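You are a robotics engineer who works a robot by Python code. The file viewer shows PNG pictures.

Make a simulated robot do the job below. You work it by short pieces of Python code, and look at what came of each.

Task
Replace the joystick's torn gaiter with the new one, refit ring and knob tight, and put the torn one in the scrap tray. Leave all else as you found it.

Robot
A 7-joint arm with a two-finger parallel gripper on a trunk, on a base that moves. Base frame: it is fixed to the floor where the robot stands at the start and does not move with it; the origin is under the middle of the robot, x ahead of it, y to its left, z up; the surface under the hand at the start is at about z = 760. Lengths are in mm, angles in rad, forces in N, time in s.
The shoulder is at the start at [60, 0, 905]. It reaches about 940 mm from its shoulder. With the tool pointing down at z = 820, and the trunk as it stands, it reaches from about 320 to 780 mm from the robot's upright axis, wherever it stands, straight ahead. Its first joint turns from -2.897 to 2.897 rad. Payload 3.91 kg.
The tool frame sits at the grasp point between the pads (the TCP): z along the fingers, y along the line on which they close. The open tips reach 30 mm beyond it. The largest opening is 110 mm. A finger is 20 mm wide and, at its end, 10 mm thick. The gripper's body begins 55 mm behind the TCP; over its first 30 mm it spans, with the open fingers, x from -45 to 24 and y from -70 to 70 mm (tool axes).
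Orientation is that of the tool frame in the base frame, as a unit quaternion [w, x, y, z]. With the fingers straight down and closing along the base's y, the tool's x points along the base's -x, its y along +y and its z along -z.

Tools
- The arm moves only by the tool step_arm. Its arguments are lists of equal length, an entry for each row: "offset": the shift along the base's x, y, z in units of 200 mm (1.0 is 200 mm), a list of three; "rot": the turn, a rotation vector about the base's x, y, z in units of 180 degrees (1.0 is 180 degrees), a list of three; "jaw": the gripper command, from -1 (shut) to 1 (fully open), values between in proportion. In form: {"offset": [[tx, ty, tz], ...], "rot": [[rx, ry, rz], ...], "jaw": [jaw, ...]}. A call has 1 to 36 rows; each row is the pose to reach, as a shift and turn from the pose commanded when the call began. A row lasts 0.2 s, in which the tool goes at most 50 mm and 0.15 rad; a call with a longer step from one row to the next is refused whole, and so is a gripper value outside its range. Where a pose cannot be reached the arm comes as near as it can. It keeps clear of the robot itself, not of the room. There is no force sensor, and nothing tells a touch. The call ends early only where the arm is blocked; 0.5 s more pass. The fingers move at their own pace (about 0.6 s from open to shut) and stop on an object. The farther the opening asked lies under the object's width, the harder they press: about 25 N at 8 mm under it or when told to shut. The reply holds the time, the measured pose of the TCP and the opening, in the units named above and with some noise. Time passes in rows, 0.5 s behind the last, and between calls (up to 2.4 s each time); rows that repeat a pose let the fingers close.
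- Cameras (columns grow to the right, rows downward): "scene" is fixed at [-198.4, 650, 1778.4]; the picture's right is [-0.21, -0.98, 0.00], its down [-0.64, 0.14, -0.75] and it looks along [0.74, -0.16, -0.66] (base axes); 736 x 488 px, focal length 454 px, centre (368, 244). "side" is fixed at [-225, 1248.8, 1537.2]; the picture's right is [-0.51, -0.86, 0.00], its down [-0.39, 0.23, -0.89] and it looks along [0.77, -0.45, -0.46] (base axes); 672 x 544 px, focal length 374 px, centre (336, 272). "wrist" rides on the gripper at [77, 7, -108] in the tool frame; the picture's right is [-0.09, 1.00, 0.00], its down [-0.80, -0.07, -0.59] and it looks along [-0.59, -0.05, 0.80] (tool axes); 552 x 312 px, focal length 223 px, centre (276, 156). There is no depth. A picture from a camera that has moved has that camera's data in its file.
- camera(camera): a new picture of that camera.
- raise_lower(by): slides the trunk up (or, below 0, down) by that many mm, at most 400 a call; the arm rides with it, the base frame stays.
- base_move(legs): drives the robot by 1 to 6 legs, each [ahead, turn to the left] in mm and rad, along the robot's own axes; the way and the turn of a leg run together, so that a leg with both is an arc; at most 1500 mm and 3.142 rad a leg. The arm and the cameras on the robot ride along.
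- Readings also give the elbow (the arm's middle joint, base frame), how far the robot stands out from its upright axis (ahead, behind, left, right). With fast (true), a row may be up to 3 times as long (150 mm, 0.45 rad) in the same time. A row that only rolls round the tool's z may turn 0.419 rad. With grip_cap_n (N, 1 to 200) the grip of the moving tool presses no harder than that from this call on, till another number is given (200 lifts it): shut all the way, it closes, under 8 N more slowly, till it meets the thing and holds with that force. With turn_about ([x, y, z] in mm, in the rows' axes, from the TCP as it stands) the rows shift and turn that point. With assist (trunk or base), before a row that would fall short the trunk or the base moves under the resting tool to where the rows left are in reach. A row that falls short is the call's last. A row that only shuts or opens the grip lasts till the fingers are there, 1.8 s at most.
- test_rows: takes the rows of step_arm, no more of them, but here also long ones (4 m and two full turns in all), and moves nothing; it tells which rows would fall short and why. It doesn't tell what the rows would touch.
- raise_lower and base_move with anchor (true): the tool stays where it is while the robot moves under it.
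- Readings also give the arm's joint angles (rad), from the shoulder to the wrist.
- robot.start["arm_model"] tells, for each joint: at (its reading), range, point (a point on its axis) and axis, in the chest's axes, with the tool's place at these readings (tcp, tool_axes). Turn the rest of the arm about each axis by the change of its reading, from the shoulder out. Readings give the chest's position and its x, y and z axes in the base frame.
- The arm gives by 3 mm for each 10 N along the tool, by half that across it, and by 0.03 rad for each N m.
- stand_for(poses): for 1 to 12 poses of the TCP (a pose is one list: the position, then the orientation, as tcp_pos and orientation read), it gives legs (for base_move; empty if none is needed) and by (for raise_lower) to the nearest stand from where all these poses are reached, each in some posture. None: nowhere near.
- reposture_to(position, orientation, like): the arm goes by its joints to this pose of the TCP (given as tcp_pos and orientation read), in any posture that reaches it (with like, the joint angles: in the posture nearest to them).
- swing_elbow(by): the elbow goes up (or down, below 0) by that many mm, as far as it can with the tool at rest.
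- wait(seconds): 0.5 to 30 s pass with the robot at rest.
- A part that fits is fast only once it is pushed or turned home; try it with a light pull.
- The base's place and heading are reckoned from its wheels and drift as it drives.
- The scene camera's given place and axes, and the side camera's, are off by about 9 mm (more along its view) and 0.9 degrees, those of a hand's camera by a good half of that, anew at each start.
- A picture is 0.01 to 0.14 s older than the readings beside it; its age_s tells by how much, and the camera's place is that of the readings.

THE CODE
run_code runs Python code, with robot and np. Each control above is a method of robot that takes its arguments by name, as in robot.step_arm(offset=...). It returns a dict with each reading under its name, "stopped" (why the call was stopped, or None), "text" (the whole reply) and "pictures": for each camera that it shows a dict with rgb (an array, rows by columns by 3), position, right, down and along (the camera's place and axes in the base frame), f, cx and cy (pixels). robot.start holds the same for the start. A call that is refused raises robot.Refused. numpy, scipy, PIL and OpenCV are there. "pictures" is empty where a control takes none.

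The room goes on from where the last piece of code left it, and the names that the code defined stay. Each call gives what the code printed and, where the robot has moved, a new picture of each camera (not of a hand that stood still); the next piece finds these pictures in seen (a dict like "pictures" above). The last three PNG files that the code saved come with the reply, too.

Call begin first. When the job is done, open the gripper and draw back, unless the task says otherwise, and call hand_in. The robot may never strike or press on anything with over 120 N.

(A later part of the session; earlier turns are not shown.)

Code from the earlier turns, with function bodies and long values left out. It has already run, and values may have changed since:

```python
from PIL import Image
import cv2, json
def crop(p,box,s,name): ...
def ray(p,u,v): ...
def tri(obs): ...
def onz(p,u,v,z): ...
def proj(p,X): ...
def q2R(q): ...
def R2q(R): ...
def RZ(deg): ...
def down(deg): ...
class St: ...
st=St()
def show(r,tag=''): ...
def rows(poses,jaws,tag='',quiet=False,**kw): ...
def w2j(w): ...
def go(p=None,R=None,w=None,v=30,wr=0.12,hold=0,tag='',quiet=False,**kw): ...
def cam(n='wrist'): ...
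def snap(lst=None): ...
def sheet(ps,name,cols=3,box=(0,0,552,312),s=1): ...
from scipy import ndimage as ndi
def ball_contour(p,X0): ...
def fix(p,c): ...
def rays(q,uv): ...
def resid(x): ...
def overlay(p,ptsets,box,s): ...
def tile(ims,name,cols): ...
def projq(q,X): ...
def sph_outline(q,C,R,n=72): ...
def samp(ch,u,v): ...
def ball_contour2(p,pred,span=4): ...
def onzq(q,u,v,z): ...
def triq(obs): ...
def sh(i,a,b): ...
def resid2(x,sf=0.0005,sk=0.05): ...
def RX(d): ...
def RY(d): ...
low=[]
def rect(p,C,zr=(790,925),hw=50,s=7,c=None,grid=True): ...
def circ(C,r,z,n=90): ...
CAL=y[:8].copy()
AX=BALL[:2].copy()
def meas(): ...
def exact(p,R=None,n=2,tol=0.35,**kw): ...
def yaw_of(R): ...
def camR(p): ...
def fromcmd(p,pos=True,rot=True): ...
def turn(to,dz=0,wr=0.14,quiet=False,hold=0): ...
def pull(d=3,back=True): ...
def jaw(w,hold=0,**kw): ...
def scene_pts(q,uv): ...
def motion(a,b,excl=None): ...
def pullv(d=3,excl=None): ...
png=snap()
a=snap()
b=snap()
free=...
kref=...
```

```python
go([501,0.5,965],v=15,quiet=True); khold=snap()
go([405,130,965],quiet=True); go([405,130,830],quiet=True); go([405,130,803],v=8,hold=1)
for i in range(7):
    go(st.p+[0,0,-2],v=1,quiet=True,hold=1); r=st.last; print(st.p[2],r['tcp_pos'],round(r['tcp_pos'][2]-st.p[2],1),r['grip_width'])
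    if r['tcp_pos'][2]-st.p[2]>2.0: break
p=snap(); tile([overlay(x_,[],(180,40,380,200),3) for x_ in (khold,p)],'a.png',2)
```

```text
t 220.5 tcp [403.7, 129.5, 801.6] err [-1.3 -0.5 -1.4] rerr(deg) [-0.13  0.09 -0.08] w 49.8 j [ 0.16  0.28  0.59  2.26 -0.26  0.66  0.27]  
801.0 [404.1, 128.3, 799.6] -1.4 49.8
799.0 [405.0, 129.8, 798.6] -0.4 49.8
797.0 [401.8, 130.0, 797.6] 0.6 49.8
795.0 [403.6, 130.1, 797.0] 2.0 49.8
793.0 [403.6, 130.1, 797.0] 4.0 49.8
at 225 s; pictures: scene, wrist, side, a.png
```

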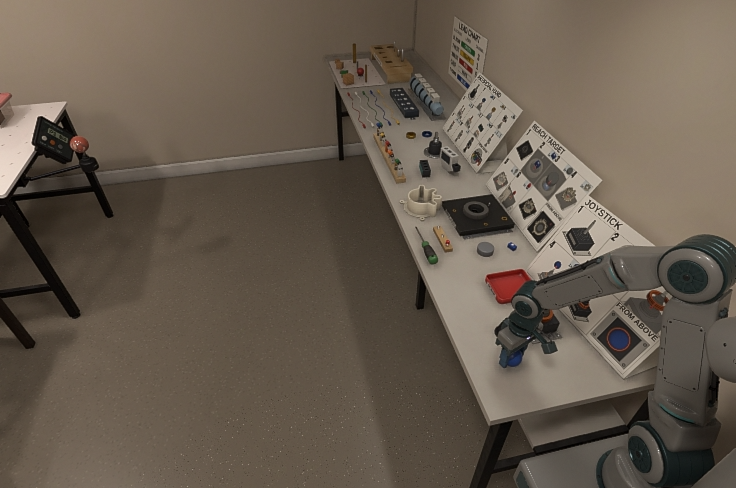

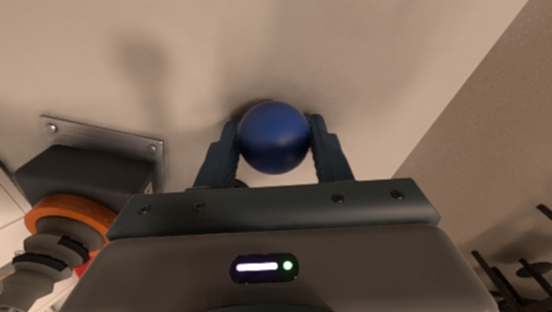

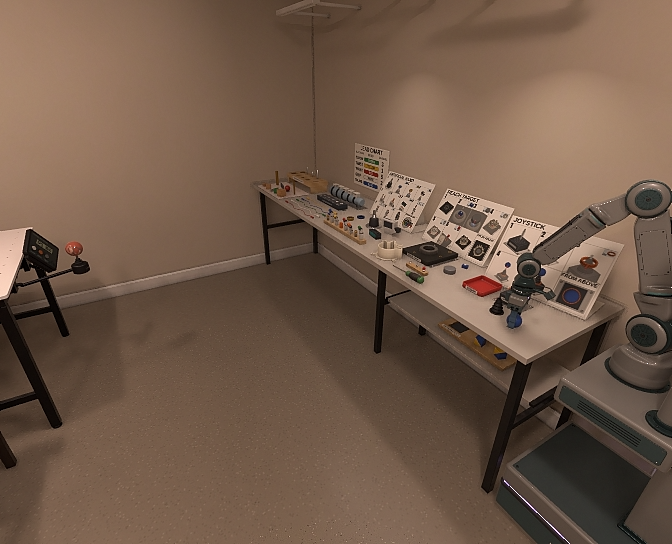

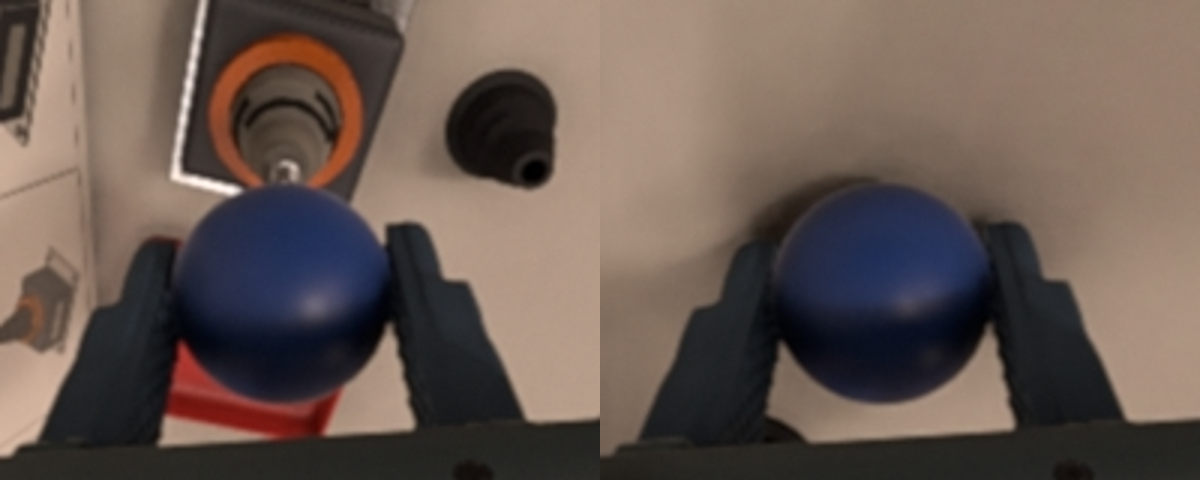

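```python
go([405,130,796],quiet=True); KP=st.p.copy()
jaw(56,2); jaw(70,2); kdown=snap()
go([405,130,850],v=12,quiet=True); kup=snap()
go([430,130,980],quiet=True); jaw(110)
go([501,90,1000],RX(-60)*down(-90),quiet=True)
go([501,65,895],v=20)
p=snap(low)
rect(p,AX,zr=(795,905),hw=45,s=8).save('a.png')
tile([overlay(x_,[],(180,40,380,200),3) for x_ in (kdown,kup)],'b.png',2)
```

```text
t 237.3 tcp [499.6, 64.6, 895.0] err [-1.4 -0.4  0. ] rerr(deg) [-0.16  0.07 -0.04] w 110.0 j [-0.14  0.58  0.48  1.81 -1.01  1.7   2.59]
at 238 s; pictures: scene, wrist, side, a.png, b.png
```

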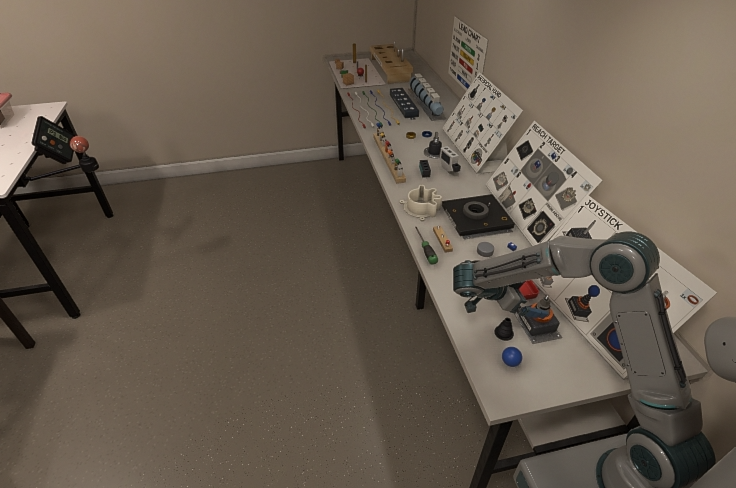

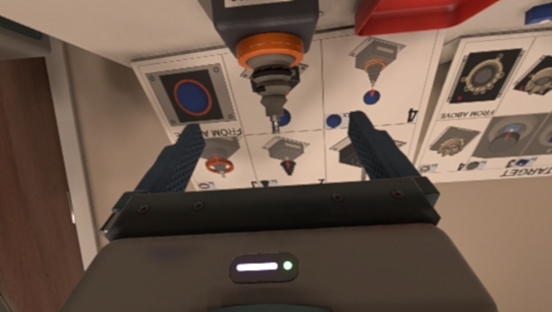

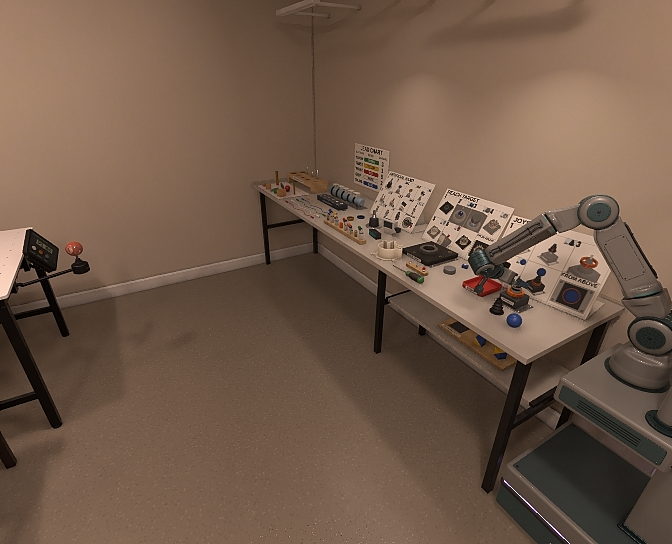

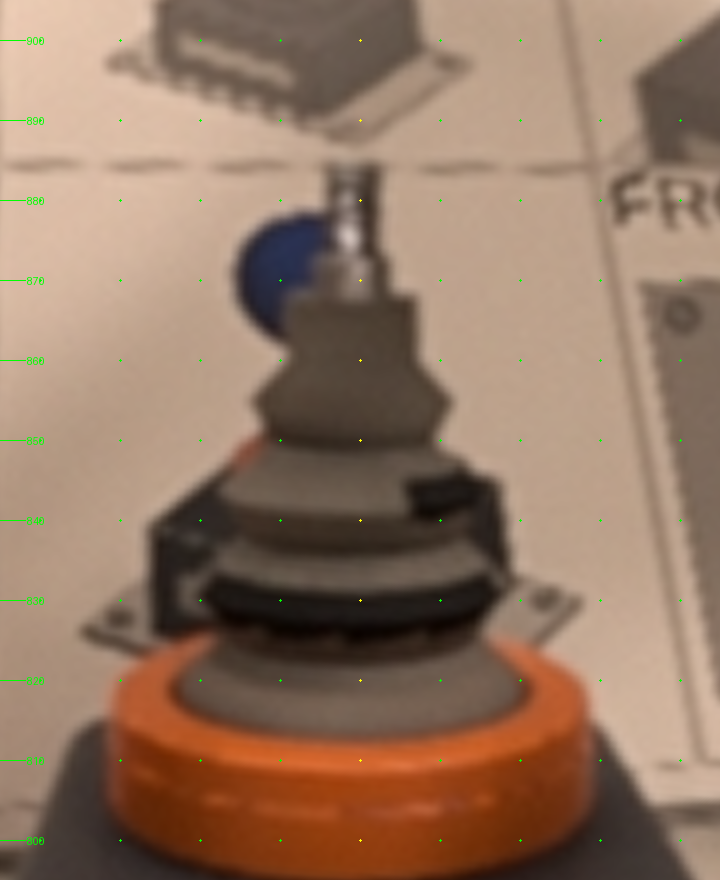

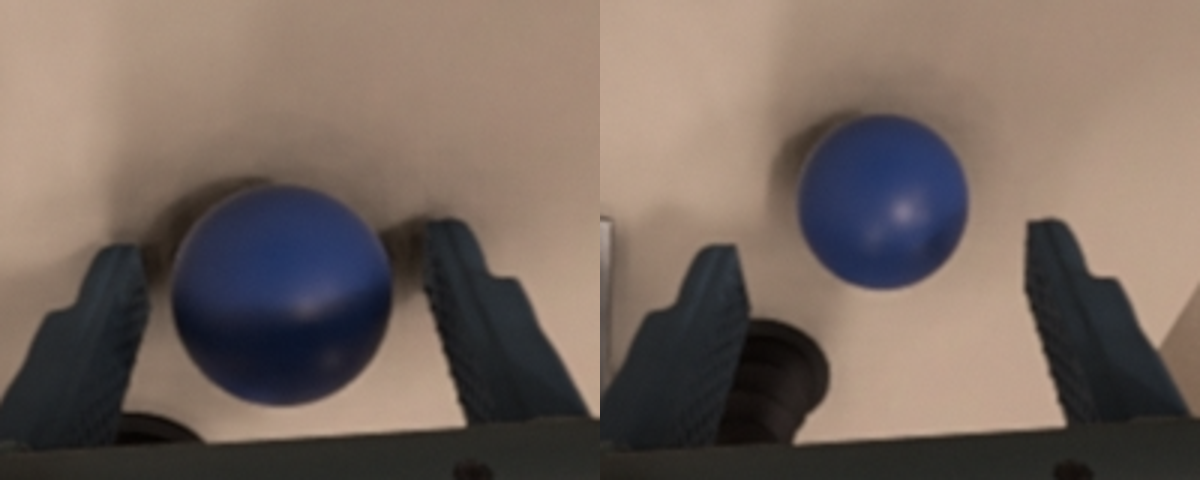

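```python
go([501,90,1000],quiet=True)
go([501,0.5,965],down(-155),quiet=True); st.yaw=-155.
go([501,0.5,900],w=72,quiet=True); go([501,0.5,850],v=12,hold=1); a=snap()
go([501,0.5,843],v=3,hold=1,quiet=True); a=snap()
for i in range(4):
    go(st.p+[0,0,-2],v=1,quiet=True,hold=1); r=st.last; b=snap(); m=motion(a,b); a=b
    print(st.p[2],r['tcp_pos'],round(r['tcp_pos'][2]-st.p[2],1),m)
    if m[0][2]>-0.6: break
overlay(b,[],(160,20,400,200),5).save('a.png')
```

```text
t 244.4 tcp [499.9, 0.2, 850.0] err [-1.1 -0.3  0. ] rerr(deg) [ 0.11  0.02 -0.29] w 71.9 j [ 0.31  0.33  0.36  1.98 -0.15  0.86  2.85]  
841.0 [501.1, 0.1, 839.3] -1.7 (array([ 0.02,  0.44, -2.59]), array([-0.02, -0.1 ,  0.01]), 156, 0.15)
839.0 [500.3, 0.0, 838.1] -0.9 (array([-0.03,  0.04, -1.18]), array([-0.  , -0.07,  0.02]), 159, 0.11)
837.0 [501.2, -1.7, 836.5] -0.5 (array([ 0.21,  0.35, -1.55]), array([-0.  ,  0.04, -0.04]), 145, 0.14)
835.0 [499.9, -0.7, 834.5] -0.5 (array([-0.11,  0.12, -2.56]), array([-0.04, -0.2 ,  0.05]), 159, 0.18)
at 251 s; pictures: scene, wrist, side, a.png
```

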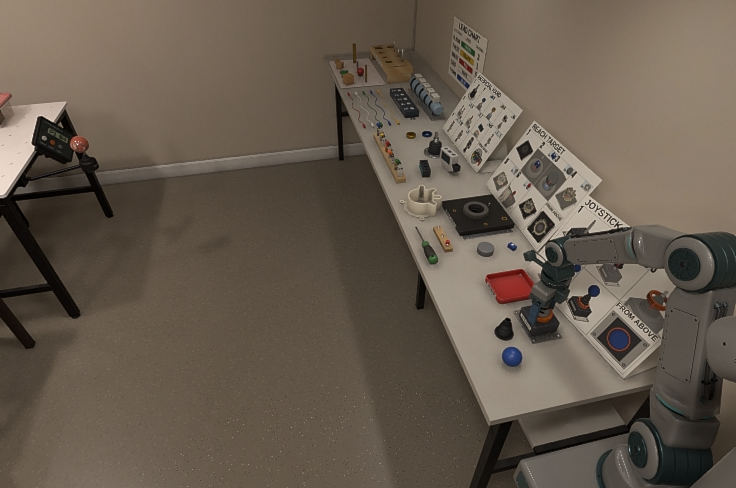

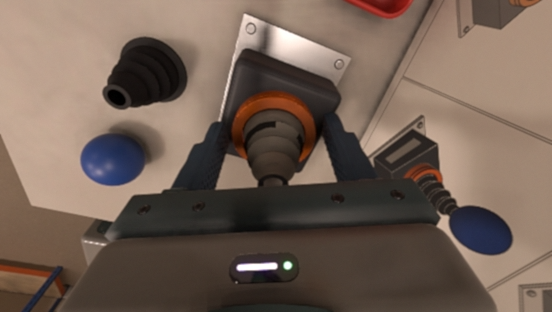

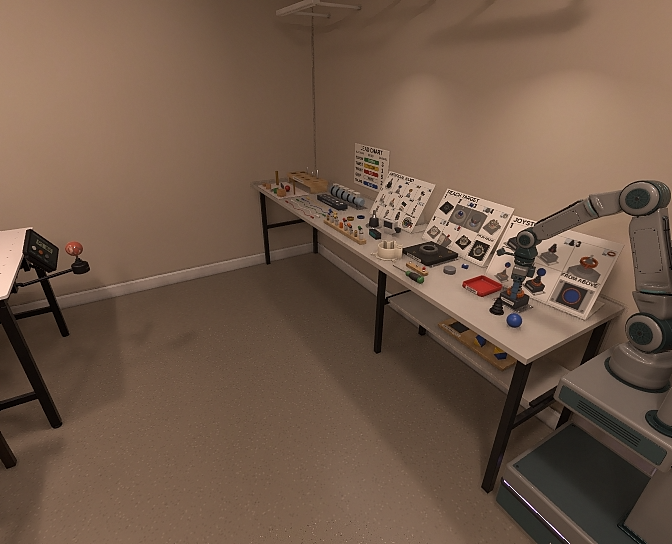

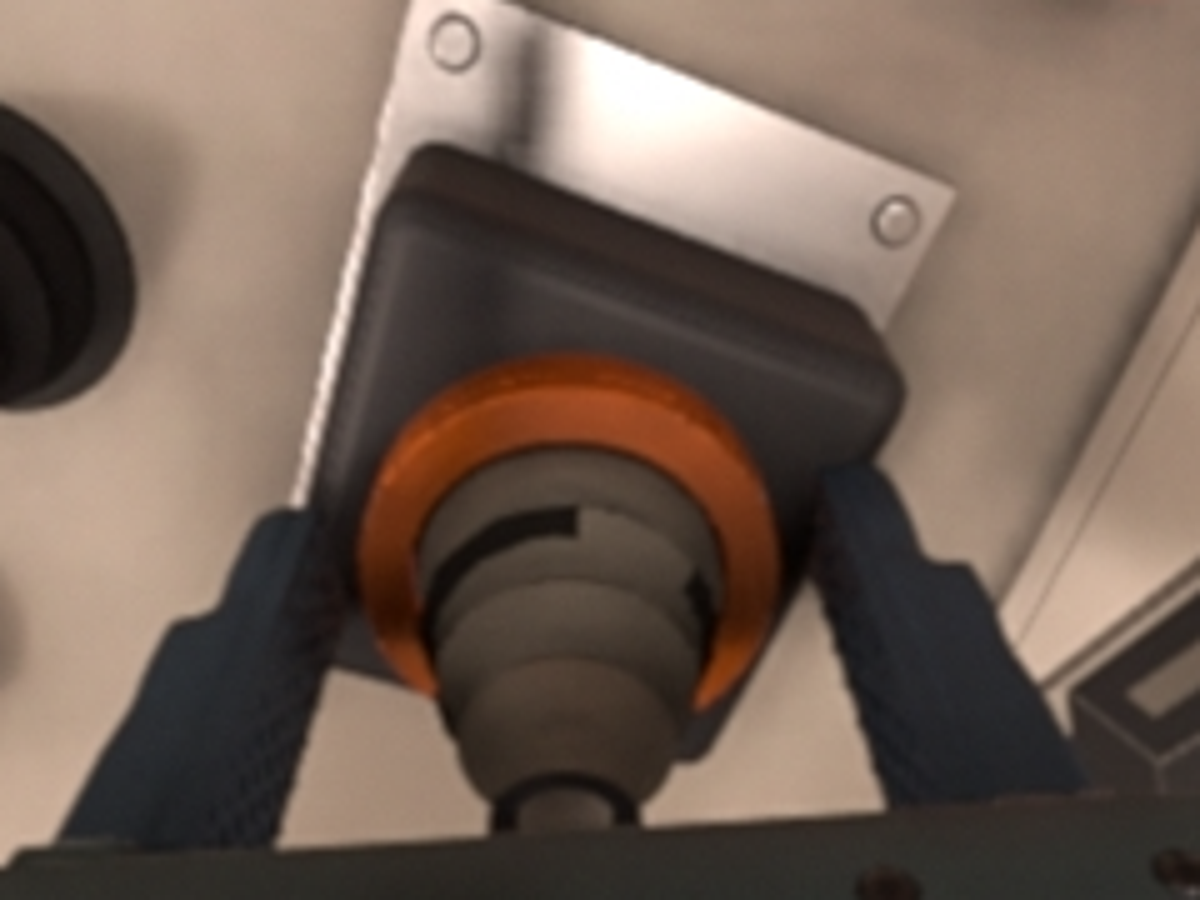

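```python
def sq(h,z,n=20):
    t=np.linspace(-h,h,n); o=[]
    for s_ in(-h,h): o+= [np.c_[AX[0]+t,np.full(n,AX[1]+s_),np.full(n,z)],np.c_[np.full(n,AX[0]+s_),AX[1]+t,np.full(n,z)]]
    return np.concatenate(o)
ims=[]
for p,box in [(b,(210,40,350,180)),(low[0],(205,0,345,140)),(png,(200,40,340,180)),(p_:=snap(),(210,40,350,180))]:
    q=fix(p,CAL)
    ims.append(overlay(p,[(projq(q,circ(AX,30,807.5,60)),'lime'),(projq(q,circ(AX,30,819.5,60)),'cyan'),(projq(q,sq(40,803)),'yellow')],box,5))
tile(ims[:3],'a.png',2)
rect(png,AX,zr=(755,885),hw=60,s=7).save('b.png')
```

```text
at 252 s; pictures: scene, wrist, side, a.png, b.png
```

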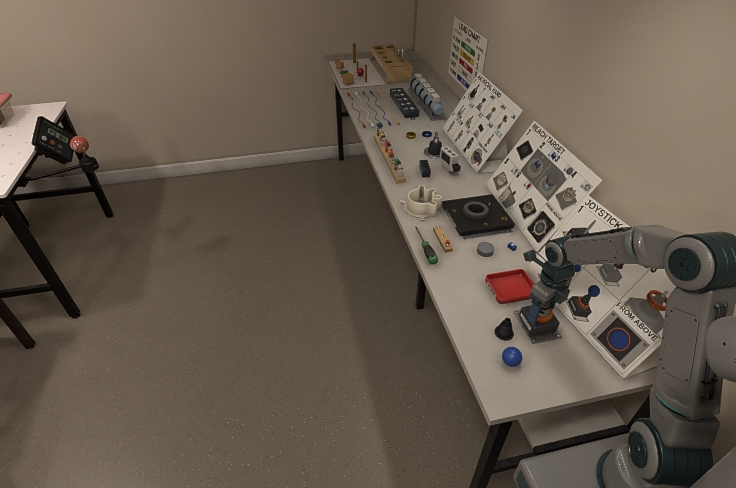

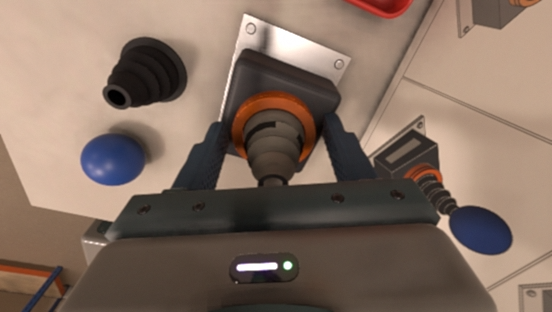

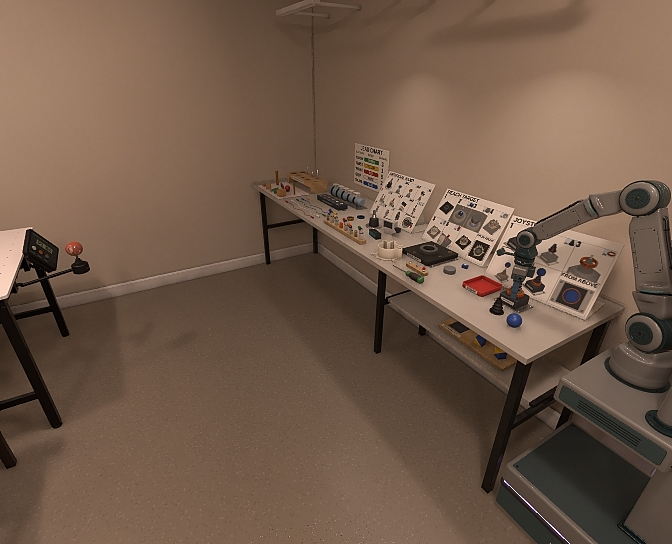

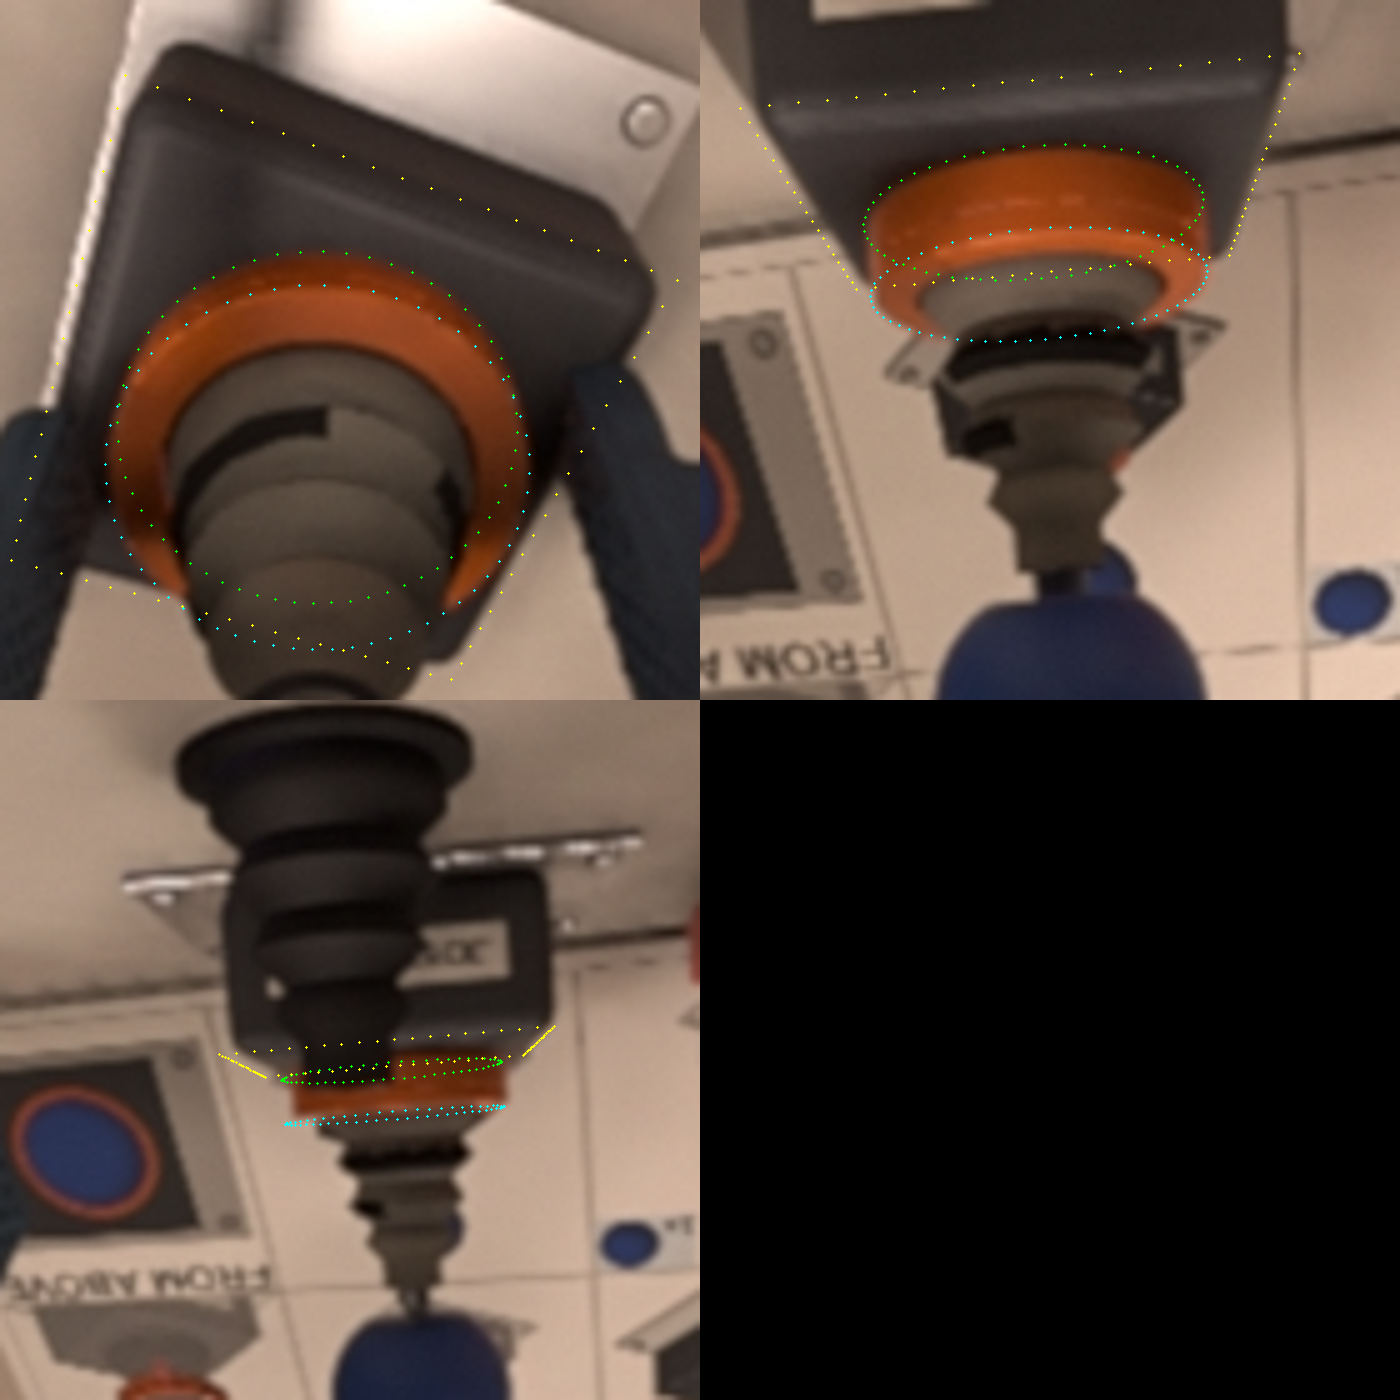

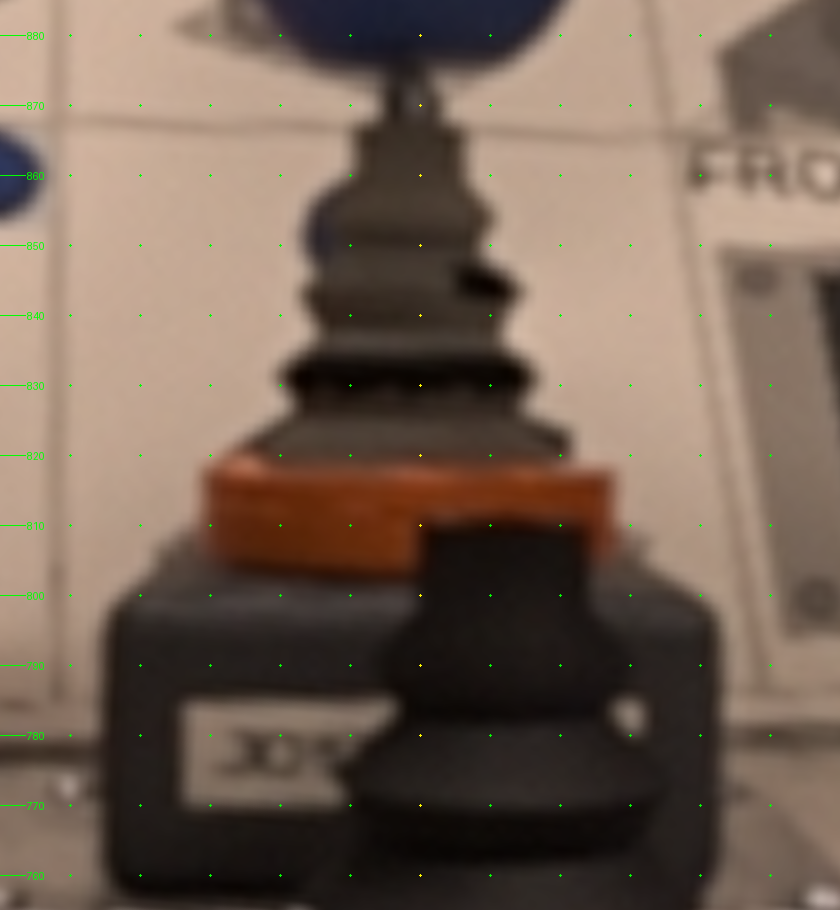

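```python
go([501,0.5,839],v=2,quiet=True,hold=1)
jaw(64,1); jaw(0,1); show(st.last)
rl=[snap()]
for t in (-150,-145,-135,-115,-85):
    turn(t,dz=(t-st.yaw)/360*2,wr=0.07); rl.append(cam())
tile([overlay(p,[],(200,50,360,200),3) for p in rl],'a.png',3)
```

```text
t 254.6 tcp [500.4, -1.6, 838.4] err [-0.6 -2.1 -0.6] rerr(deg) [ 0.11  0.02 -0.18] w 58.5 j [ 0.3   0.34  0.35  1.99 -0.16  0.83  2.85]  
yaw -150 cmdz 839.0 tcp [500.4, -1.7, 838.4] dz -0.6 rerr [-0.03  0.11 -1.29] w 58.5 j7 2.787
yaw -145 cmdz 839.1 tcp [500.5, -1.7, 838.4] dz -0.7 rerr [ 0.07  0.14 -0.09] w 58.5 j7 2.704
yaw -135 cmdz 839.1 tcp [499.9, -0.3, 837.2] dz -1.9 rerr [-0.13  0.32 -0.84] w 58.8 j7 2.553
yaw -115 cmdz 839.2 tcp [500.5, 0.1, 839.8] dz 0.6 rerr [-0.45 -0.15 -0.16] w 58.8 j7 2.225
yaw -85 cmdz 839.4 tcp [501.1, 0.8, 839.6] dz 0.2 rerr [-0.15 -0.17 -1.03] w 57.9 j7 1.775
at 261 s; pictures: scene, wrist, side, a.png
```

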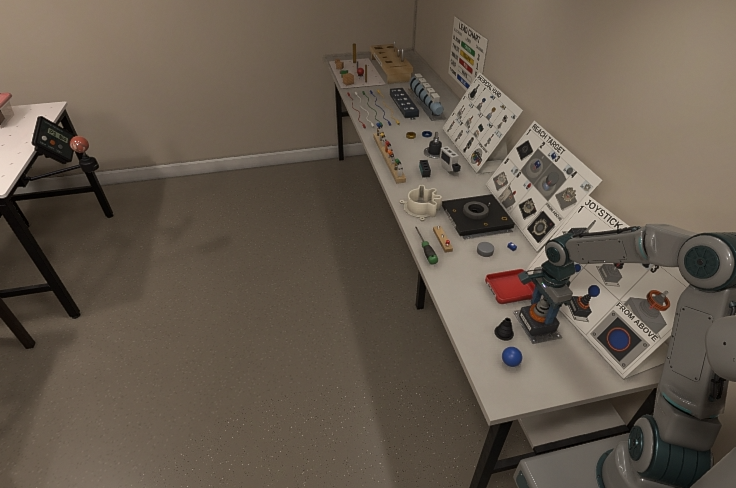

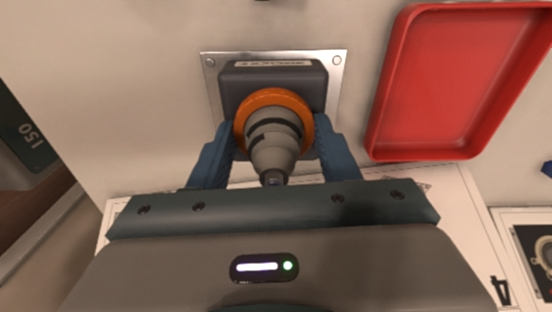

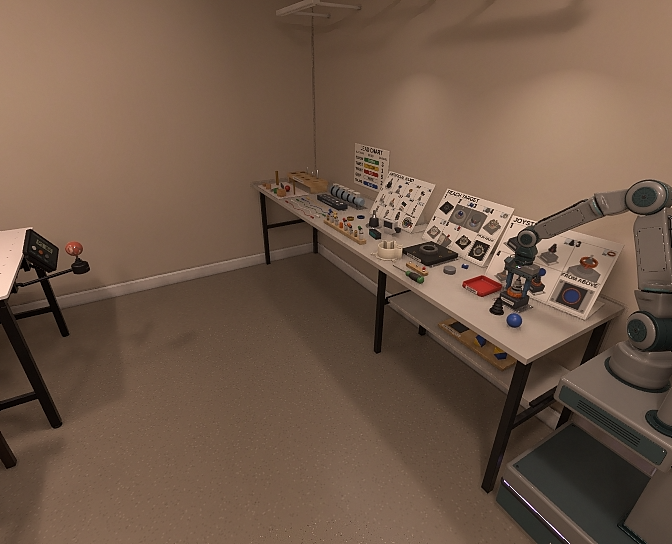

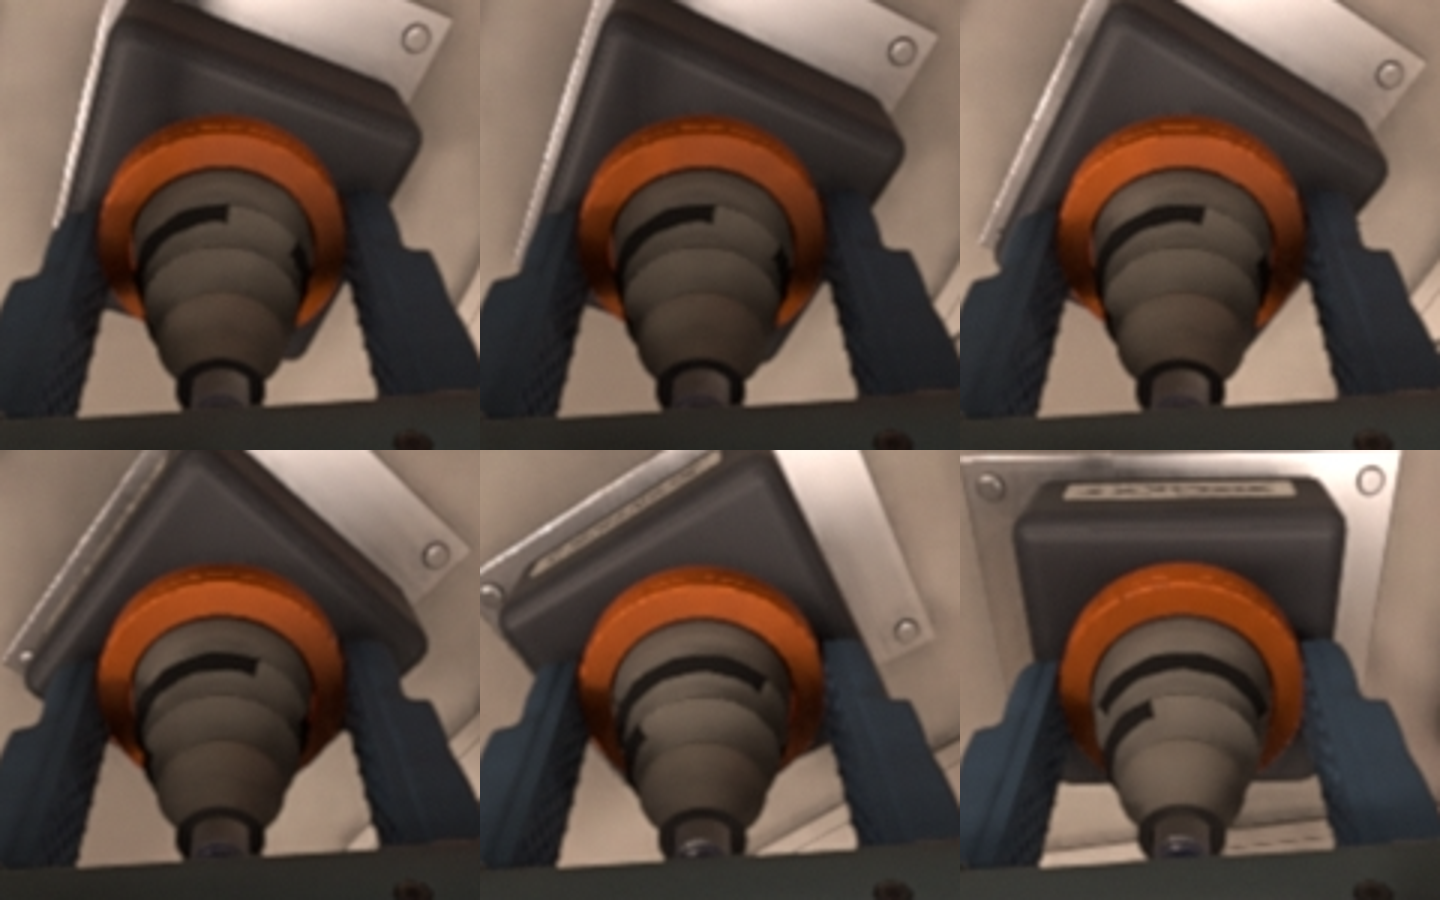

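```python
def enh(p,box,s):
    a=p['rgb'][box[1]:box[3],box[0]:box[2]].astype(float)
    g=a[...,0]*0.5+a[...,1]; g=cv2.resize(g,None,fx=s,fy=s,interpolation=cv2.INTER_CUBIC)
    g=np.clip((g-60)*2.2,0,255).astype(np.uint8); return Image.fromarray(g).convert('RGB')
tile([enh(p,(235,84,315,112),9) for p in rl],'a.png',2)
for k in range(3):
    r=robot.wait(seconds=0.5); print(np.degrees((q2R(r['orientation'])*st.R.inv()).as_rotvec()),r['grip_width'])
```

```text
[-0.15 -0.33 -0.22] 57.5
[-0.15 -0.33 -0.22] 57.5
[-0.15 -0.33 -0.22] 57.5
at 263 s; pictures: scene, wrist, side, a.png
```

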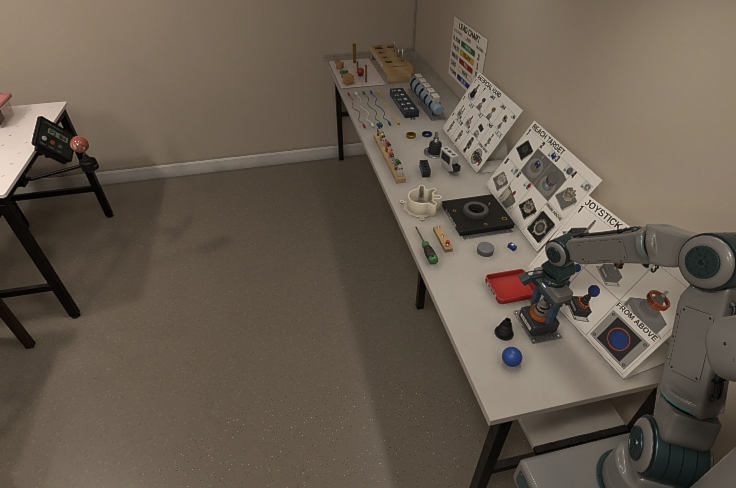

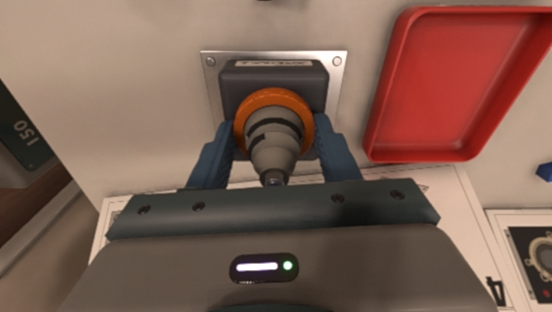

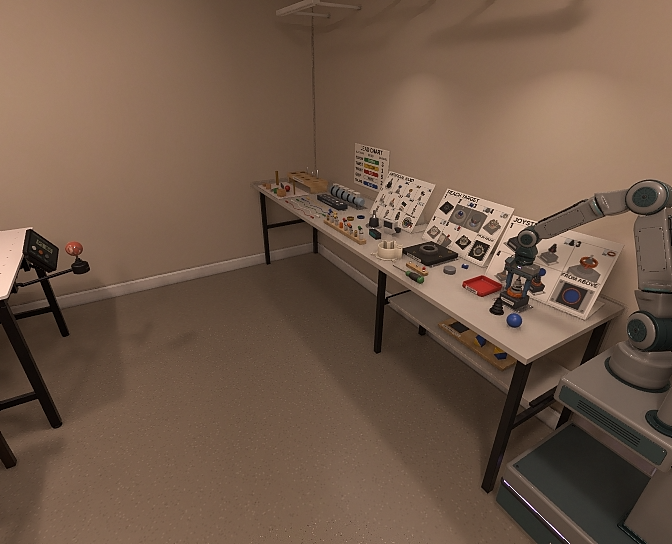

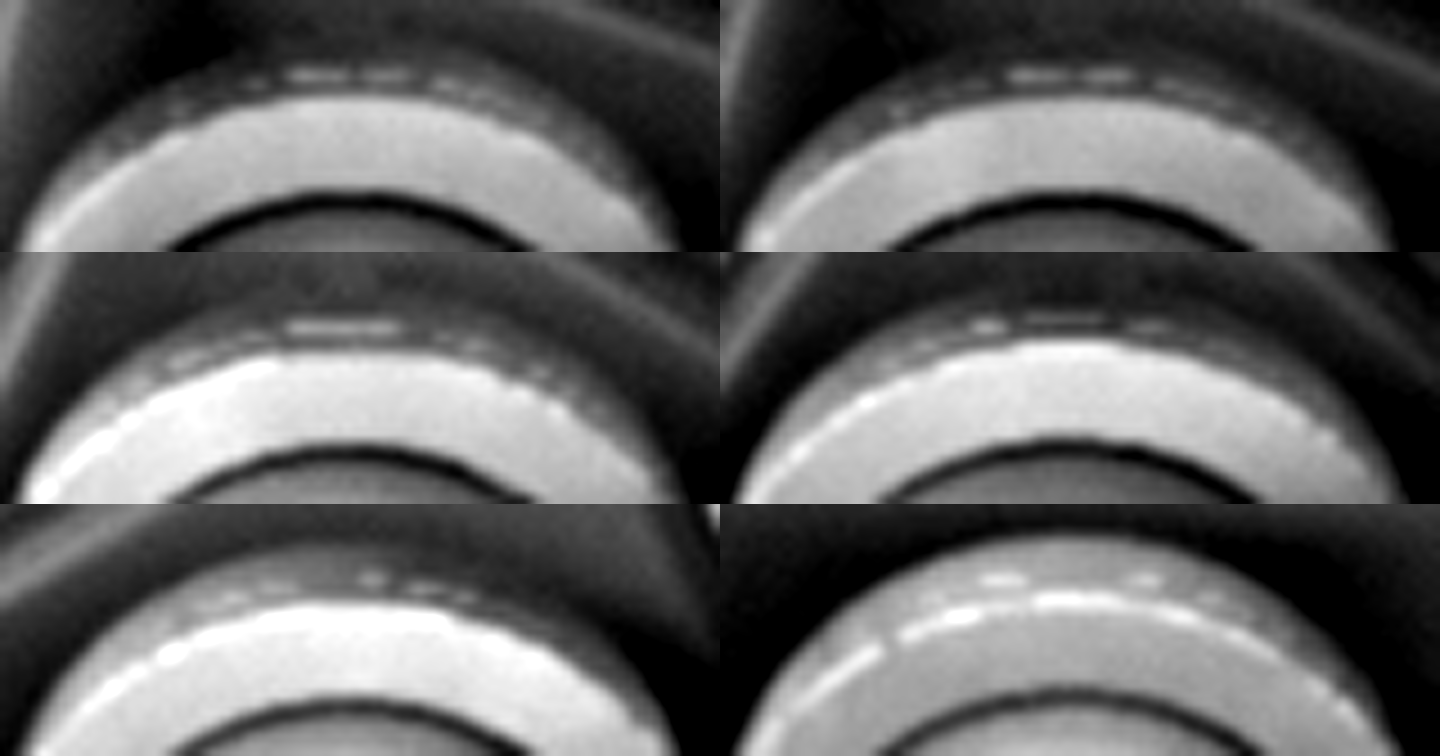

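```python
for t in range(-70,146,15):
    turn(t,dz=(t-st.yaw)/360*2,wr=0.07); rl.append(cam())
print(pullv())
tile([overlay(p,[],(200,50,360,200),3) for p in [rl[0],rl[5],rl[9],rl[13],rl[17],rl[-1]]],'a.png',3)
```

```text
yaw -70 cmdz 839.5 tcp [501.0, 1.1, 839.6] dz 0.1 rerr [-0.01 -0.41 -0.78] w 58.1 j7 1.527
yaw -55 cmdz 839.6 tcp [501.0, 1.2, 839.2] dz -0.4 rerr [ 0.31  0.1  -0.03] w 58.8 j7 1.299
yaw -40 cmdz 839.6 tcp [499.9, -0.5, 838.1] dz -1.5 rerr [ 0.14 -0.29 -0.86] w 59.1 j7 1.08
yaw -25 cmdz 839.7 tcp [500.4, -0.8, 837.9] dz -1.8 rerr [ 0.06 -0.25 -0.18] w 58.7 j7 0.838
yaw -10 cmdz 839.8 tcp [501.3, -0.8, 837.8] dz -2.0 rerr [ 0.3  -0.49 -0.1 ] w 57.3 j7 0.62
yaw 5 cmdz 839.9 tcp [501.4, -0.7, 837.8] dz -2.1 rerr [ 0.24 -0.22 -1.1 ] w 57.4 j7 0.407
yaw 20 cmdz 840.0 tcp [500.4, 0.3, 838.8] dz -1.2 rerr [ 0.23  0.04 -0.77] w 58.1 j7 0.19
yaw 35 cmdz 840.1 tcp [500.1, 0.0, 838.7] dz -1.4 rerr [ 0.04  0.25 -0.81] w 58.5 j7 -0.03
yaw 50 cmdz 840.1 tcp [500.5, 0.1, 838.8] dz -1.3 rerr [-0.05  0.1  -0.46] w 59.0 j7 -0.244
yaw 65 cmdz 840.2 tcp [500.7, 0.4, 838.8] dz -1.4 rerr [-0.22  0.13 -0.42] w 58.7 j7 -0.469
yaw 80 cmdz 840.3 tcp [500.6, 0.1, 839.1] dz -1.2 rerr [-0.32  0.03 -0.55] w 58.4 j7 -0.682
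yaw 95 cmdz 840.4 tcp [499.4, -0.4, 839.6] dz -0.8 rerr [ 0.17 -0.15 -0.38] w 57.0 j7 -0.901
yaw 110 cmdz 840.5 tcp [499.4, 0.1, 839.7] dz -0.8 rerr [ 0.12 -0.23 -1.04] w 57.6 j7 -1.119
yaw 125 cmdz 840.6 tcp [500.9, -0.7, 839.9] dz -0.7 rerr [ 0.1  -0.05 -0.54] w 58.4 j7 -1.349
yaw 140 cmdz 840.6 tcp [501.2, -1.1, 840.1] dz -0.5 rerr [ 0.14 -0.29 -0.6 ] w 58.9 j7 -1.585
   pull 3 vision [-0.58  0.05  3.11] [-0.13  0.08 -0.01] (88, 0.15) read 3.0 w 58.8
True
at 282 s; pictures: scene, wrist, side, a.png
```

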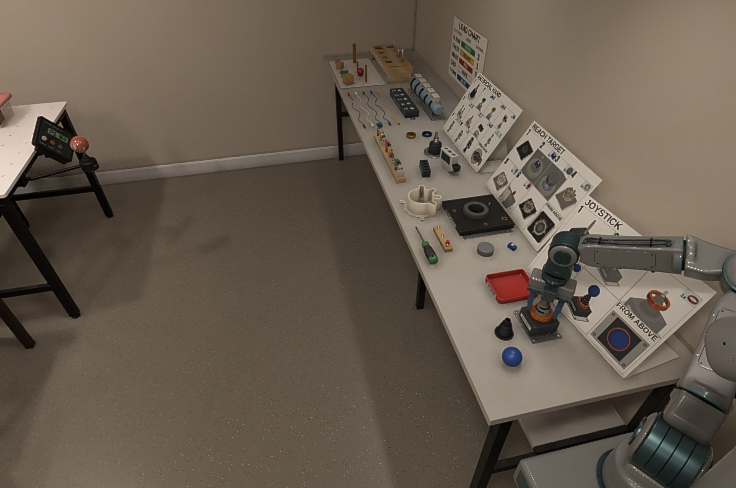

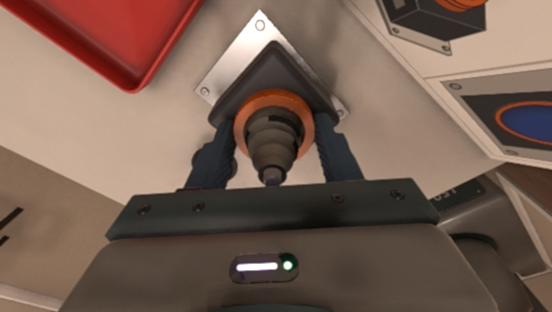

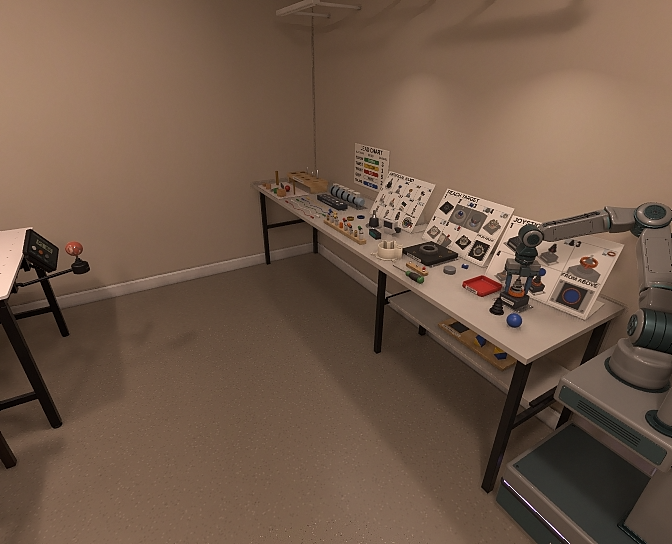

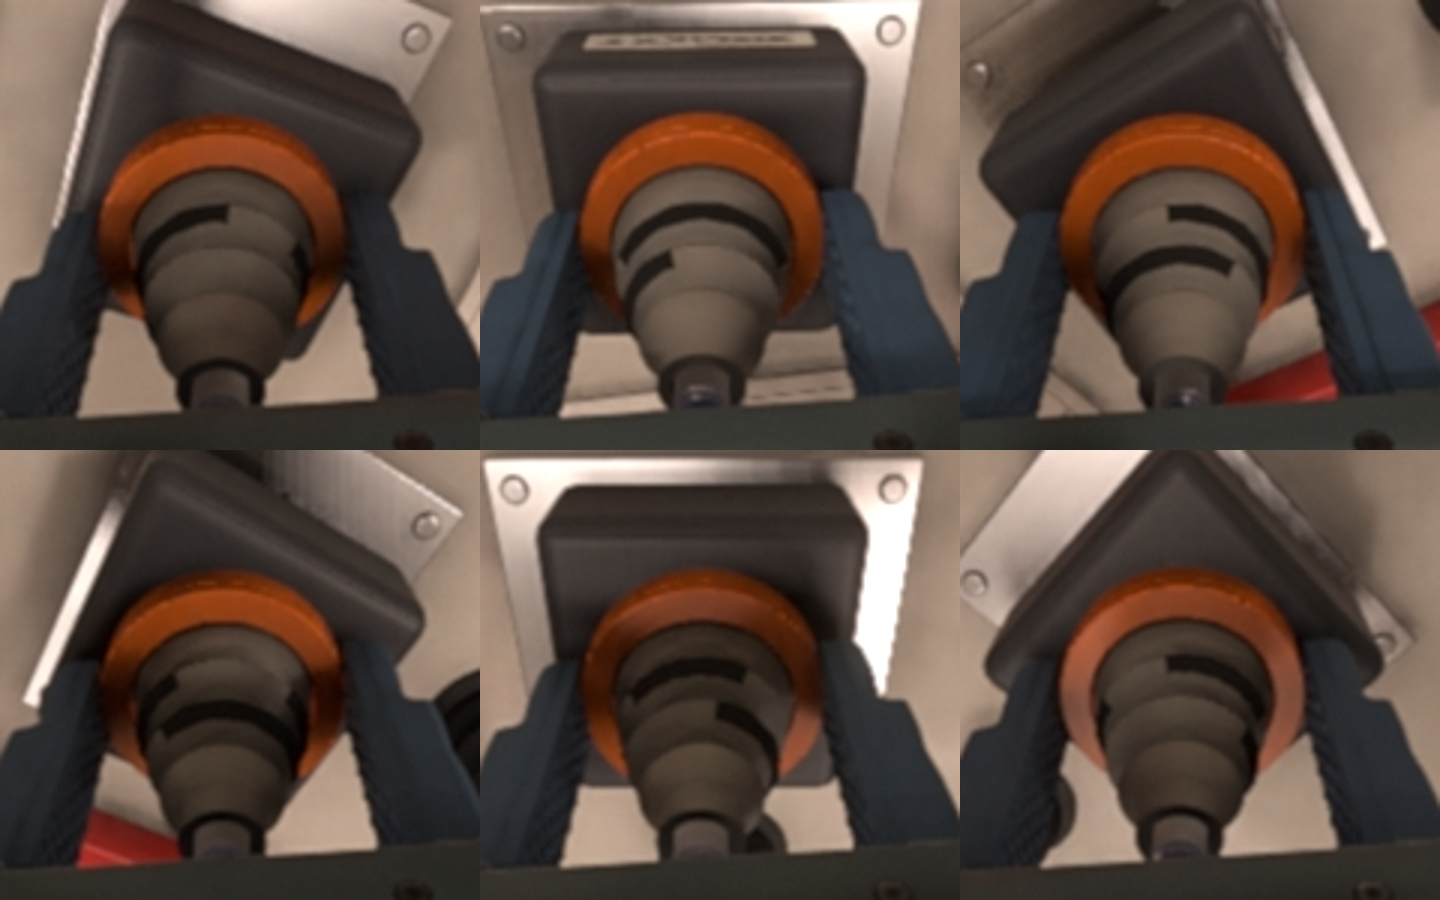

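```python
now=snap()
def ringfit(p,zt=12.5):
    # ring centre (tool frame) from orange outline: inner top edge and outer edge
    im=p['rgb'].astype(float); ch=im[...,0]-im[...,2]
    out=[]
    for u in (255,265,273,281,291):
        t=np.arange(70,125,0.1); pr=samp(ch,np.full_like(t,u),t); g=ndi.gaussian_filter1d(pr,5,order=1)
        out.append((t[np.argmax(g)],t[np.argmin(g)]))
    return np.array(out).T
for p in (rl[0],rl[5],rl[13],rl[-1],now): print(ringfit(p).ravel())
tile([overlay(p,[],(200,50,360,200),4.5) for p in [rl[-1],now]],'a.png',2)
```

```text
[ 92.9  89.5  88.6  89.3  92.  110.9 106.6 105.5 106.1 109.7]
[ 92.1  88.7  87.8  88.3  91.2 110.4 105.8 104.6 105.3 109. ]
[ 94.7  91.4  90.3  90.9  93.7 112.9 108.6 107.3 107.7 111.1]
[ 94.1  90.3  89.2  89.9  92.8 111.4 107.1 105.9 106.6 110.5]
[ 93.9  90.2  89.1  89.6  92.6 111.8 106.9 105.7 106.6 110.8]
at 283 s; pictures: scene, wrist, side, a.png
```

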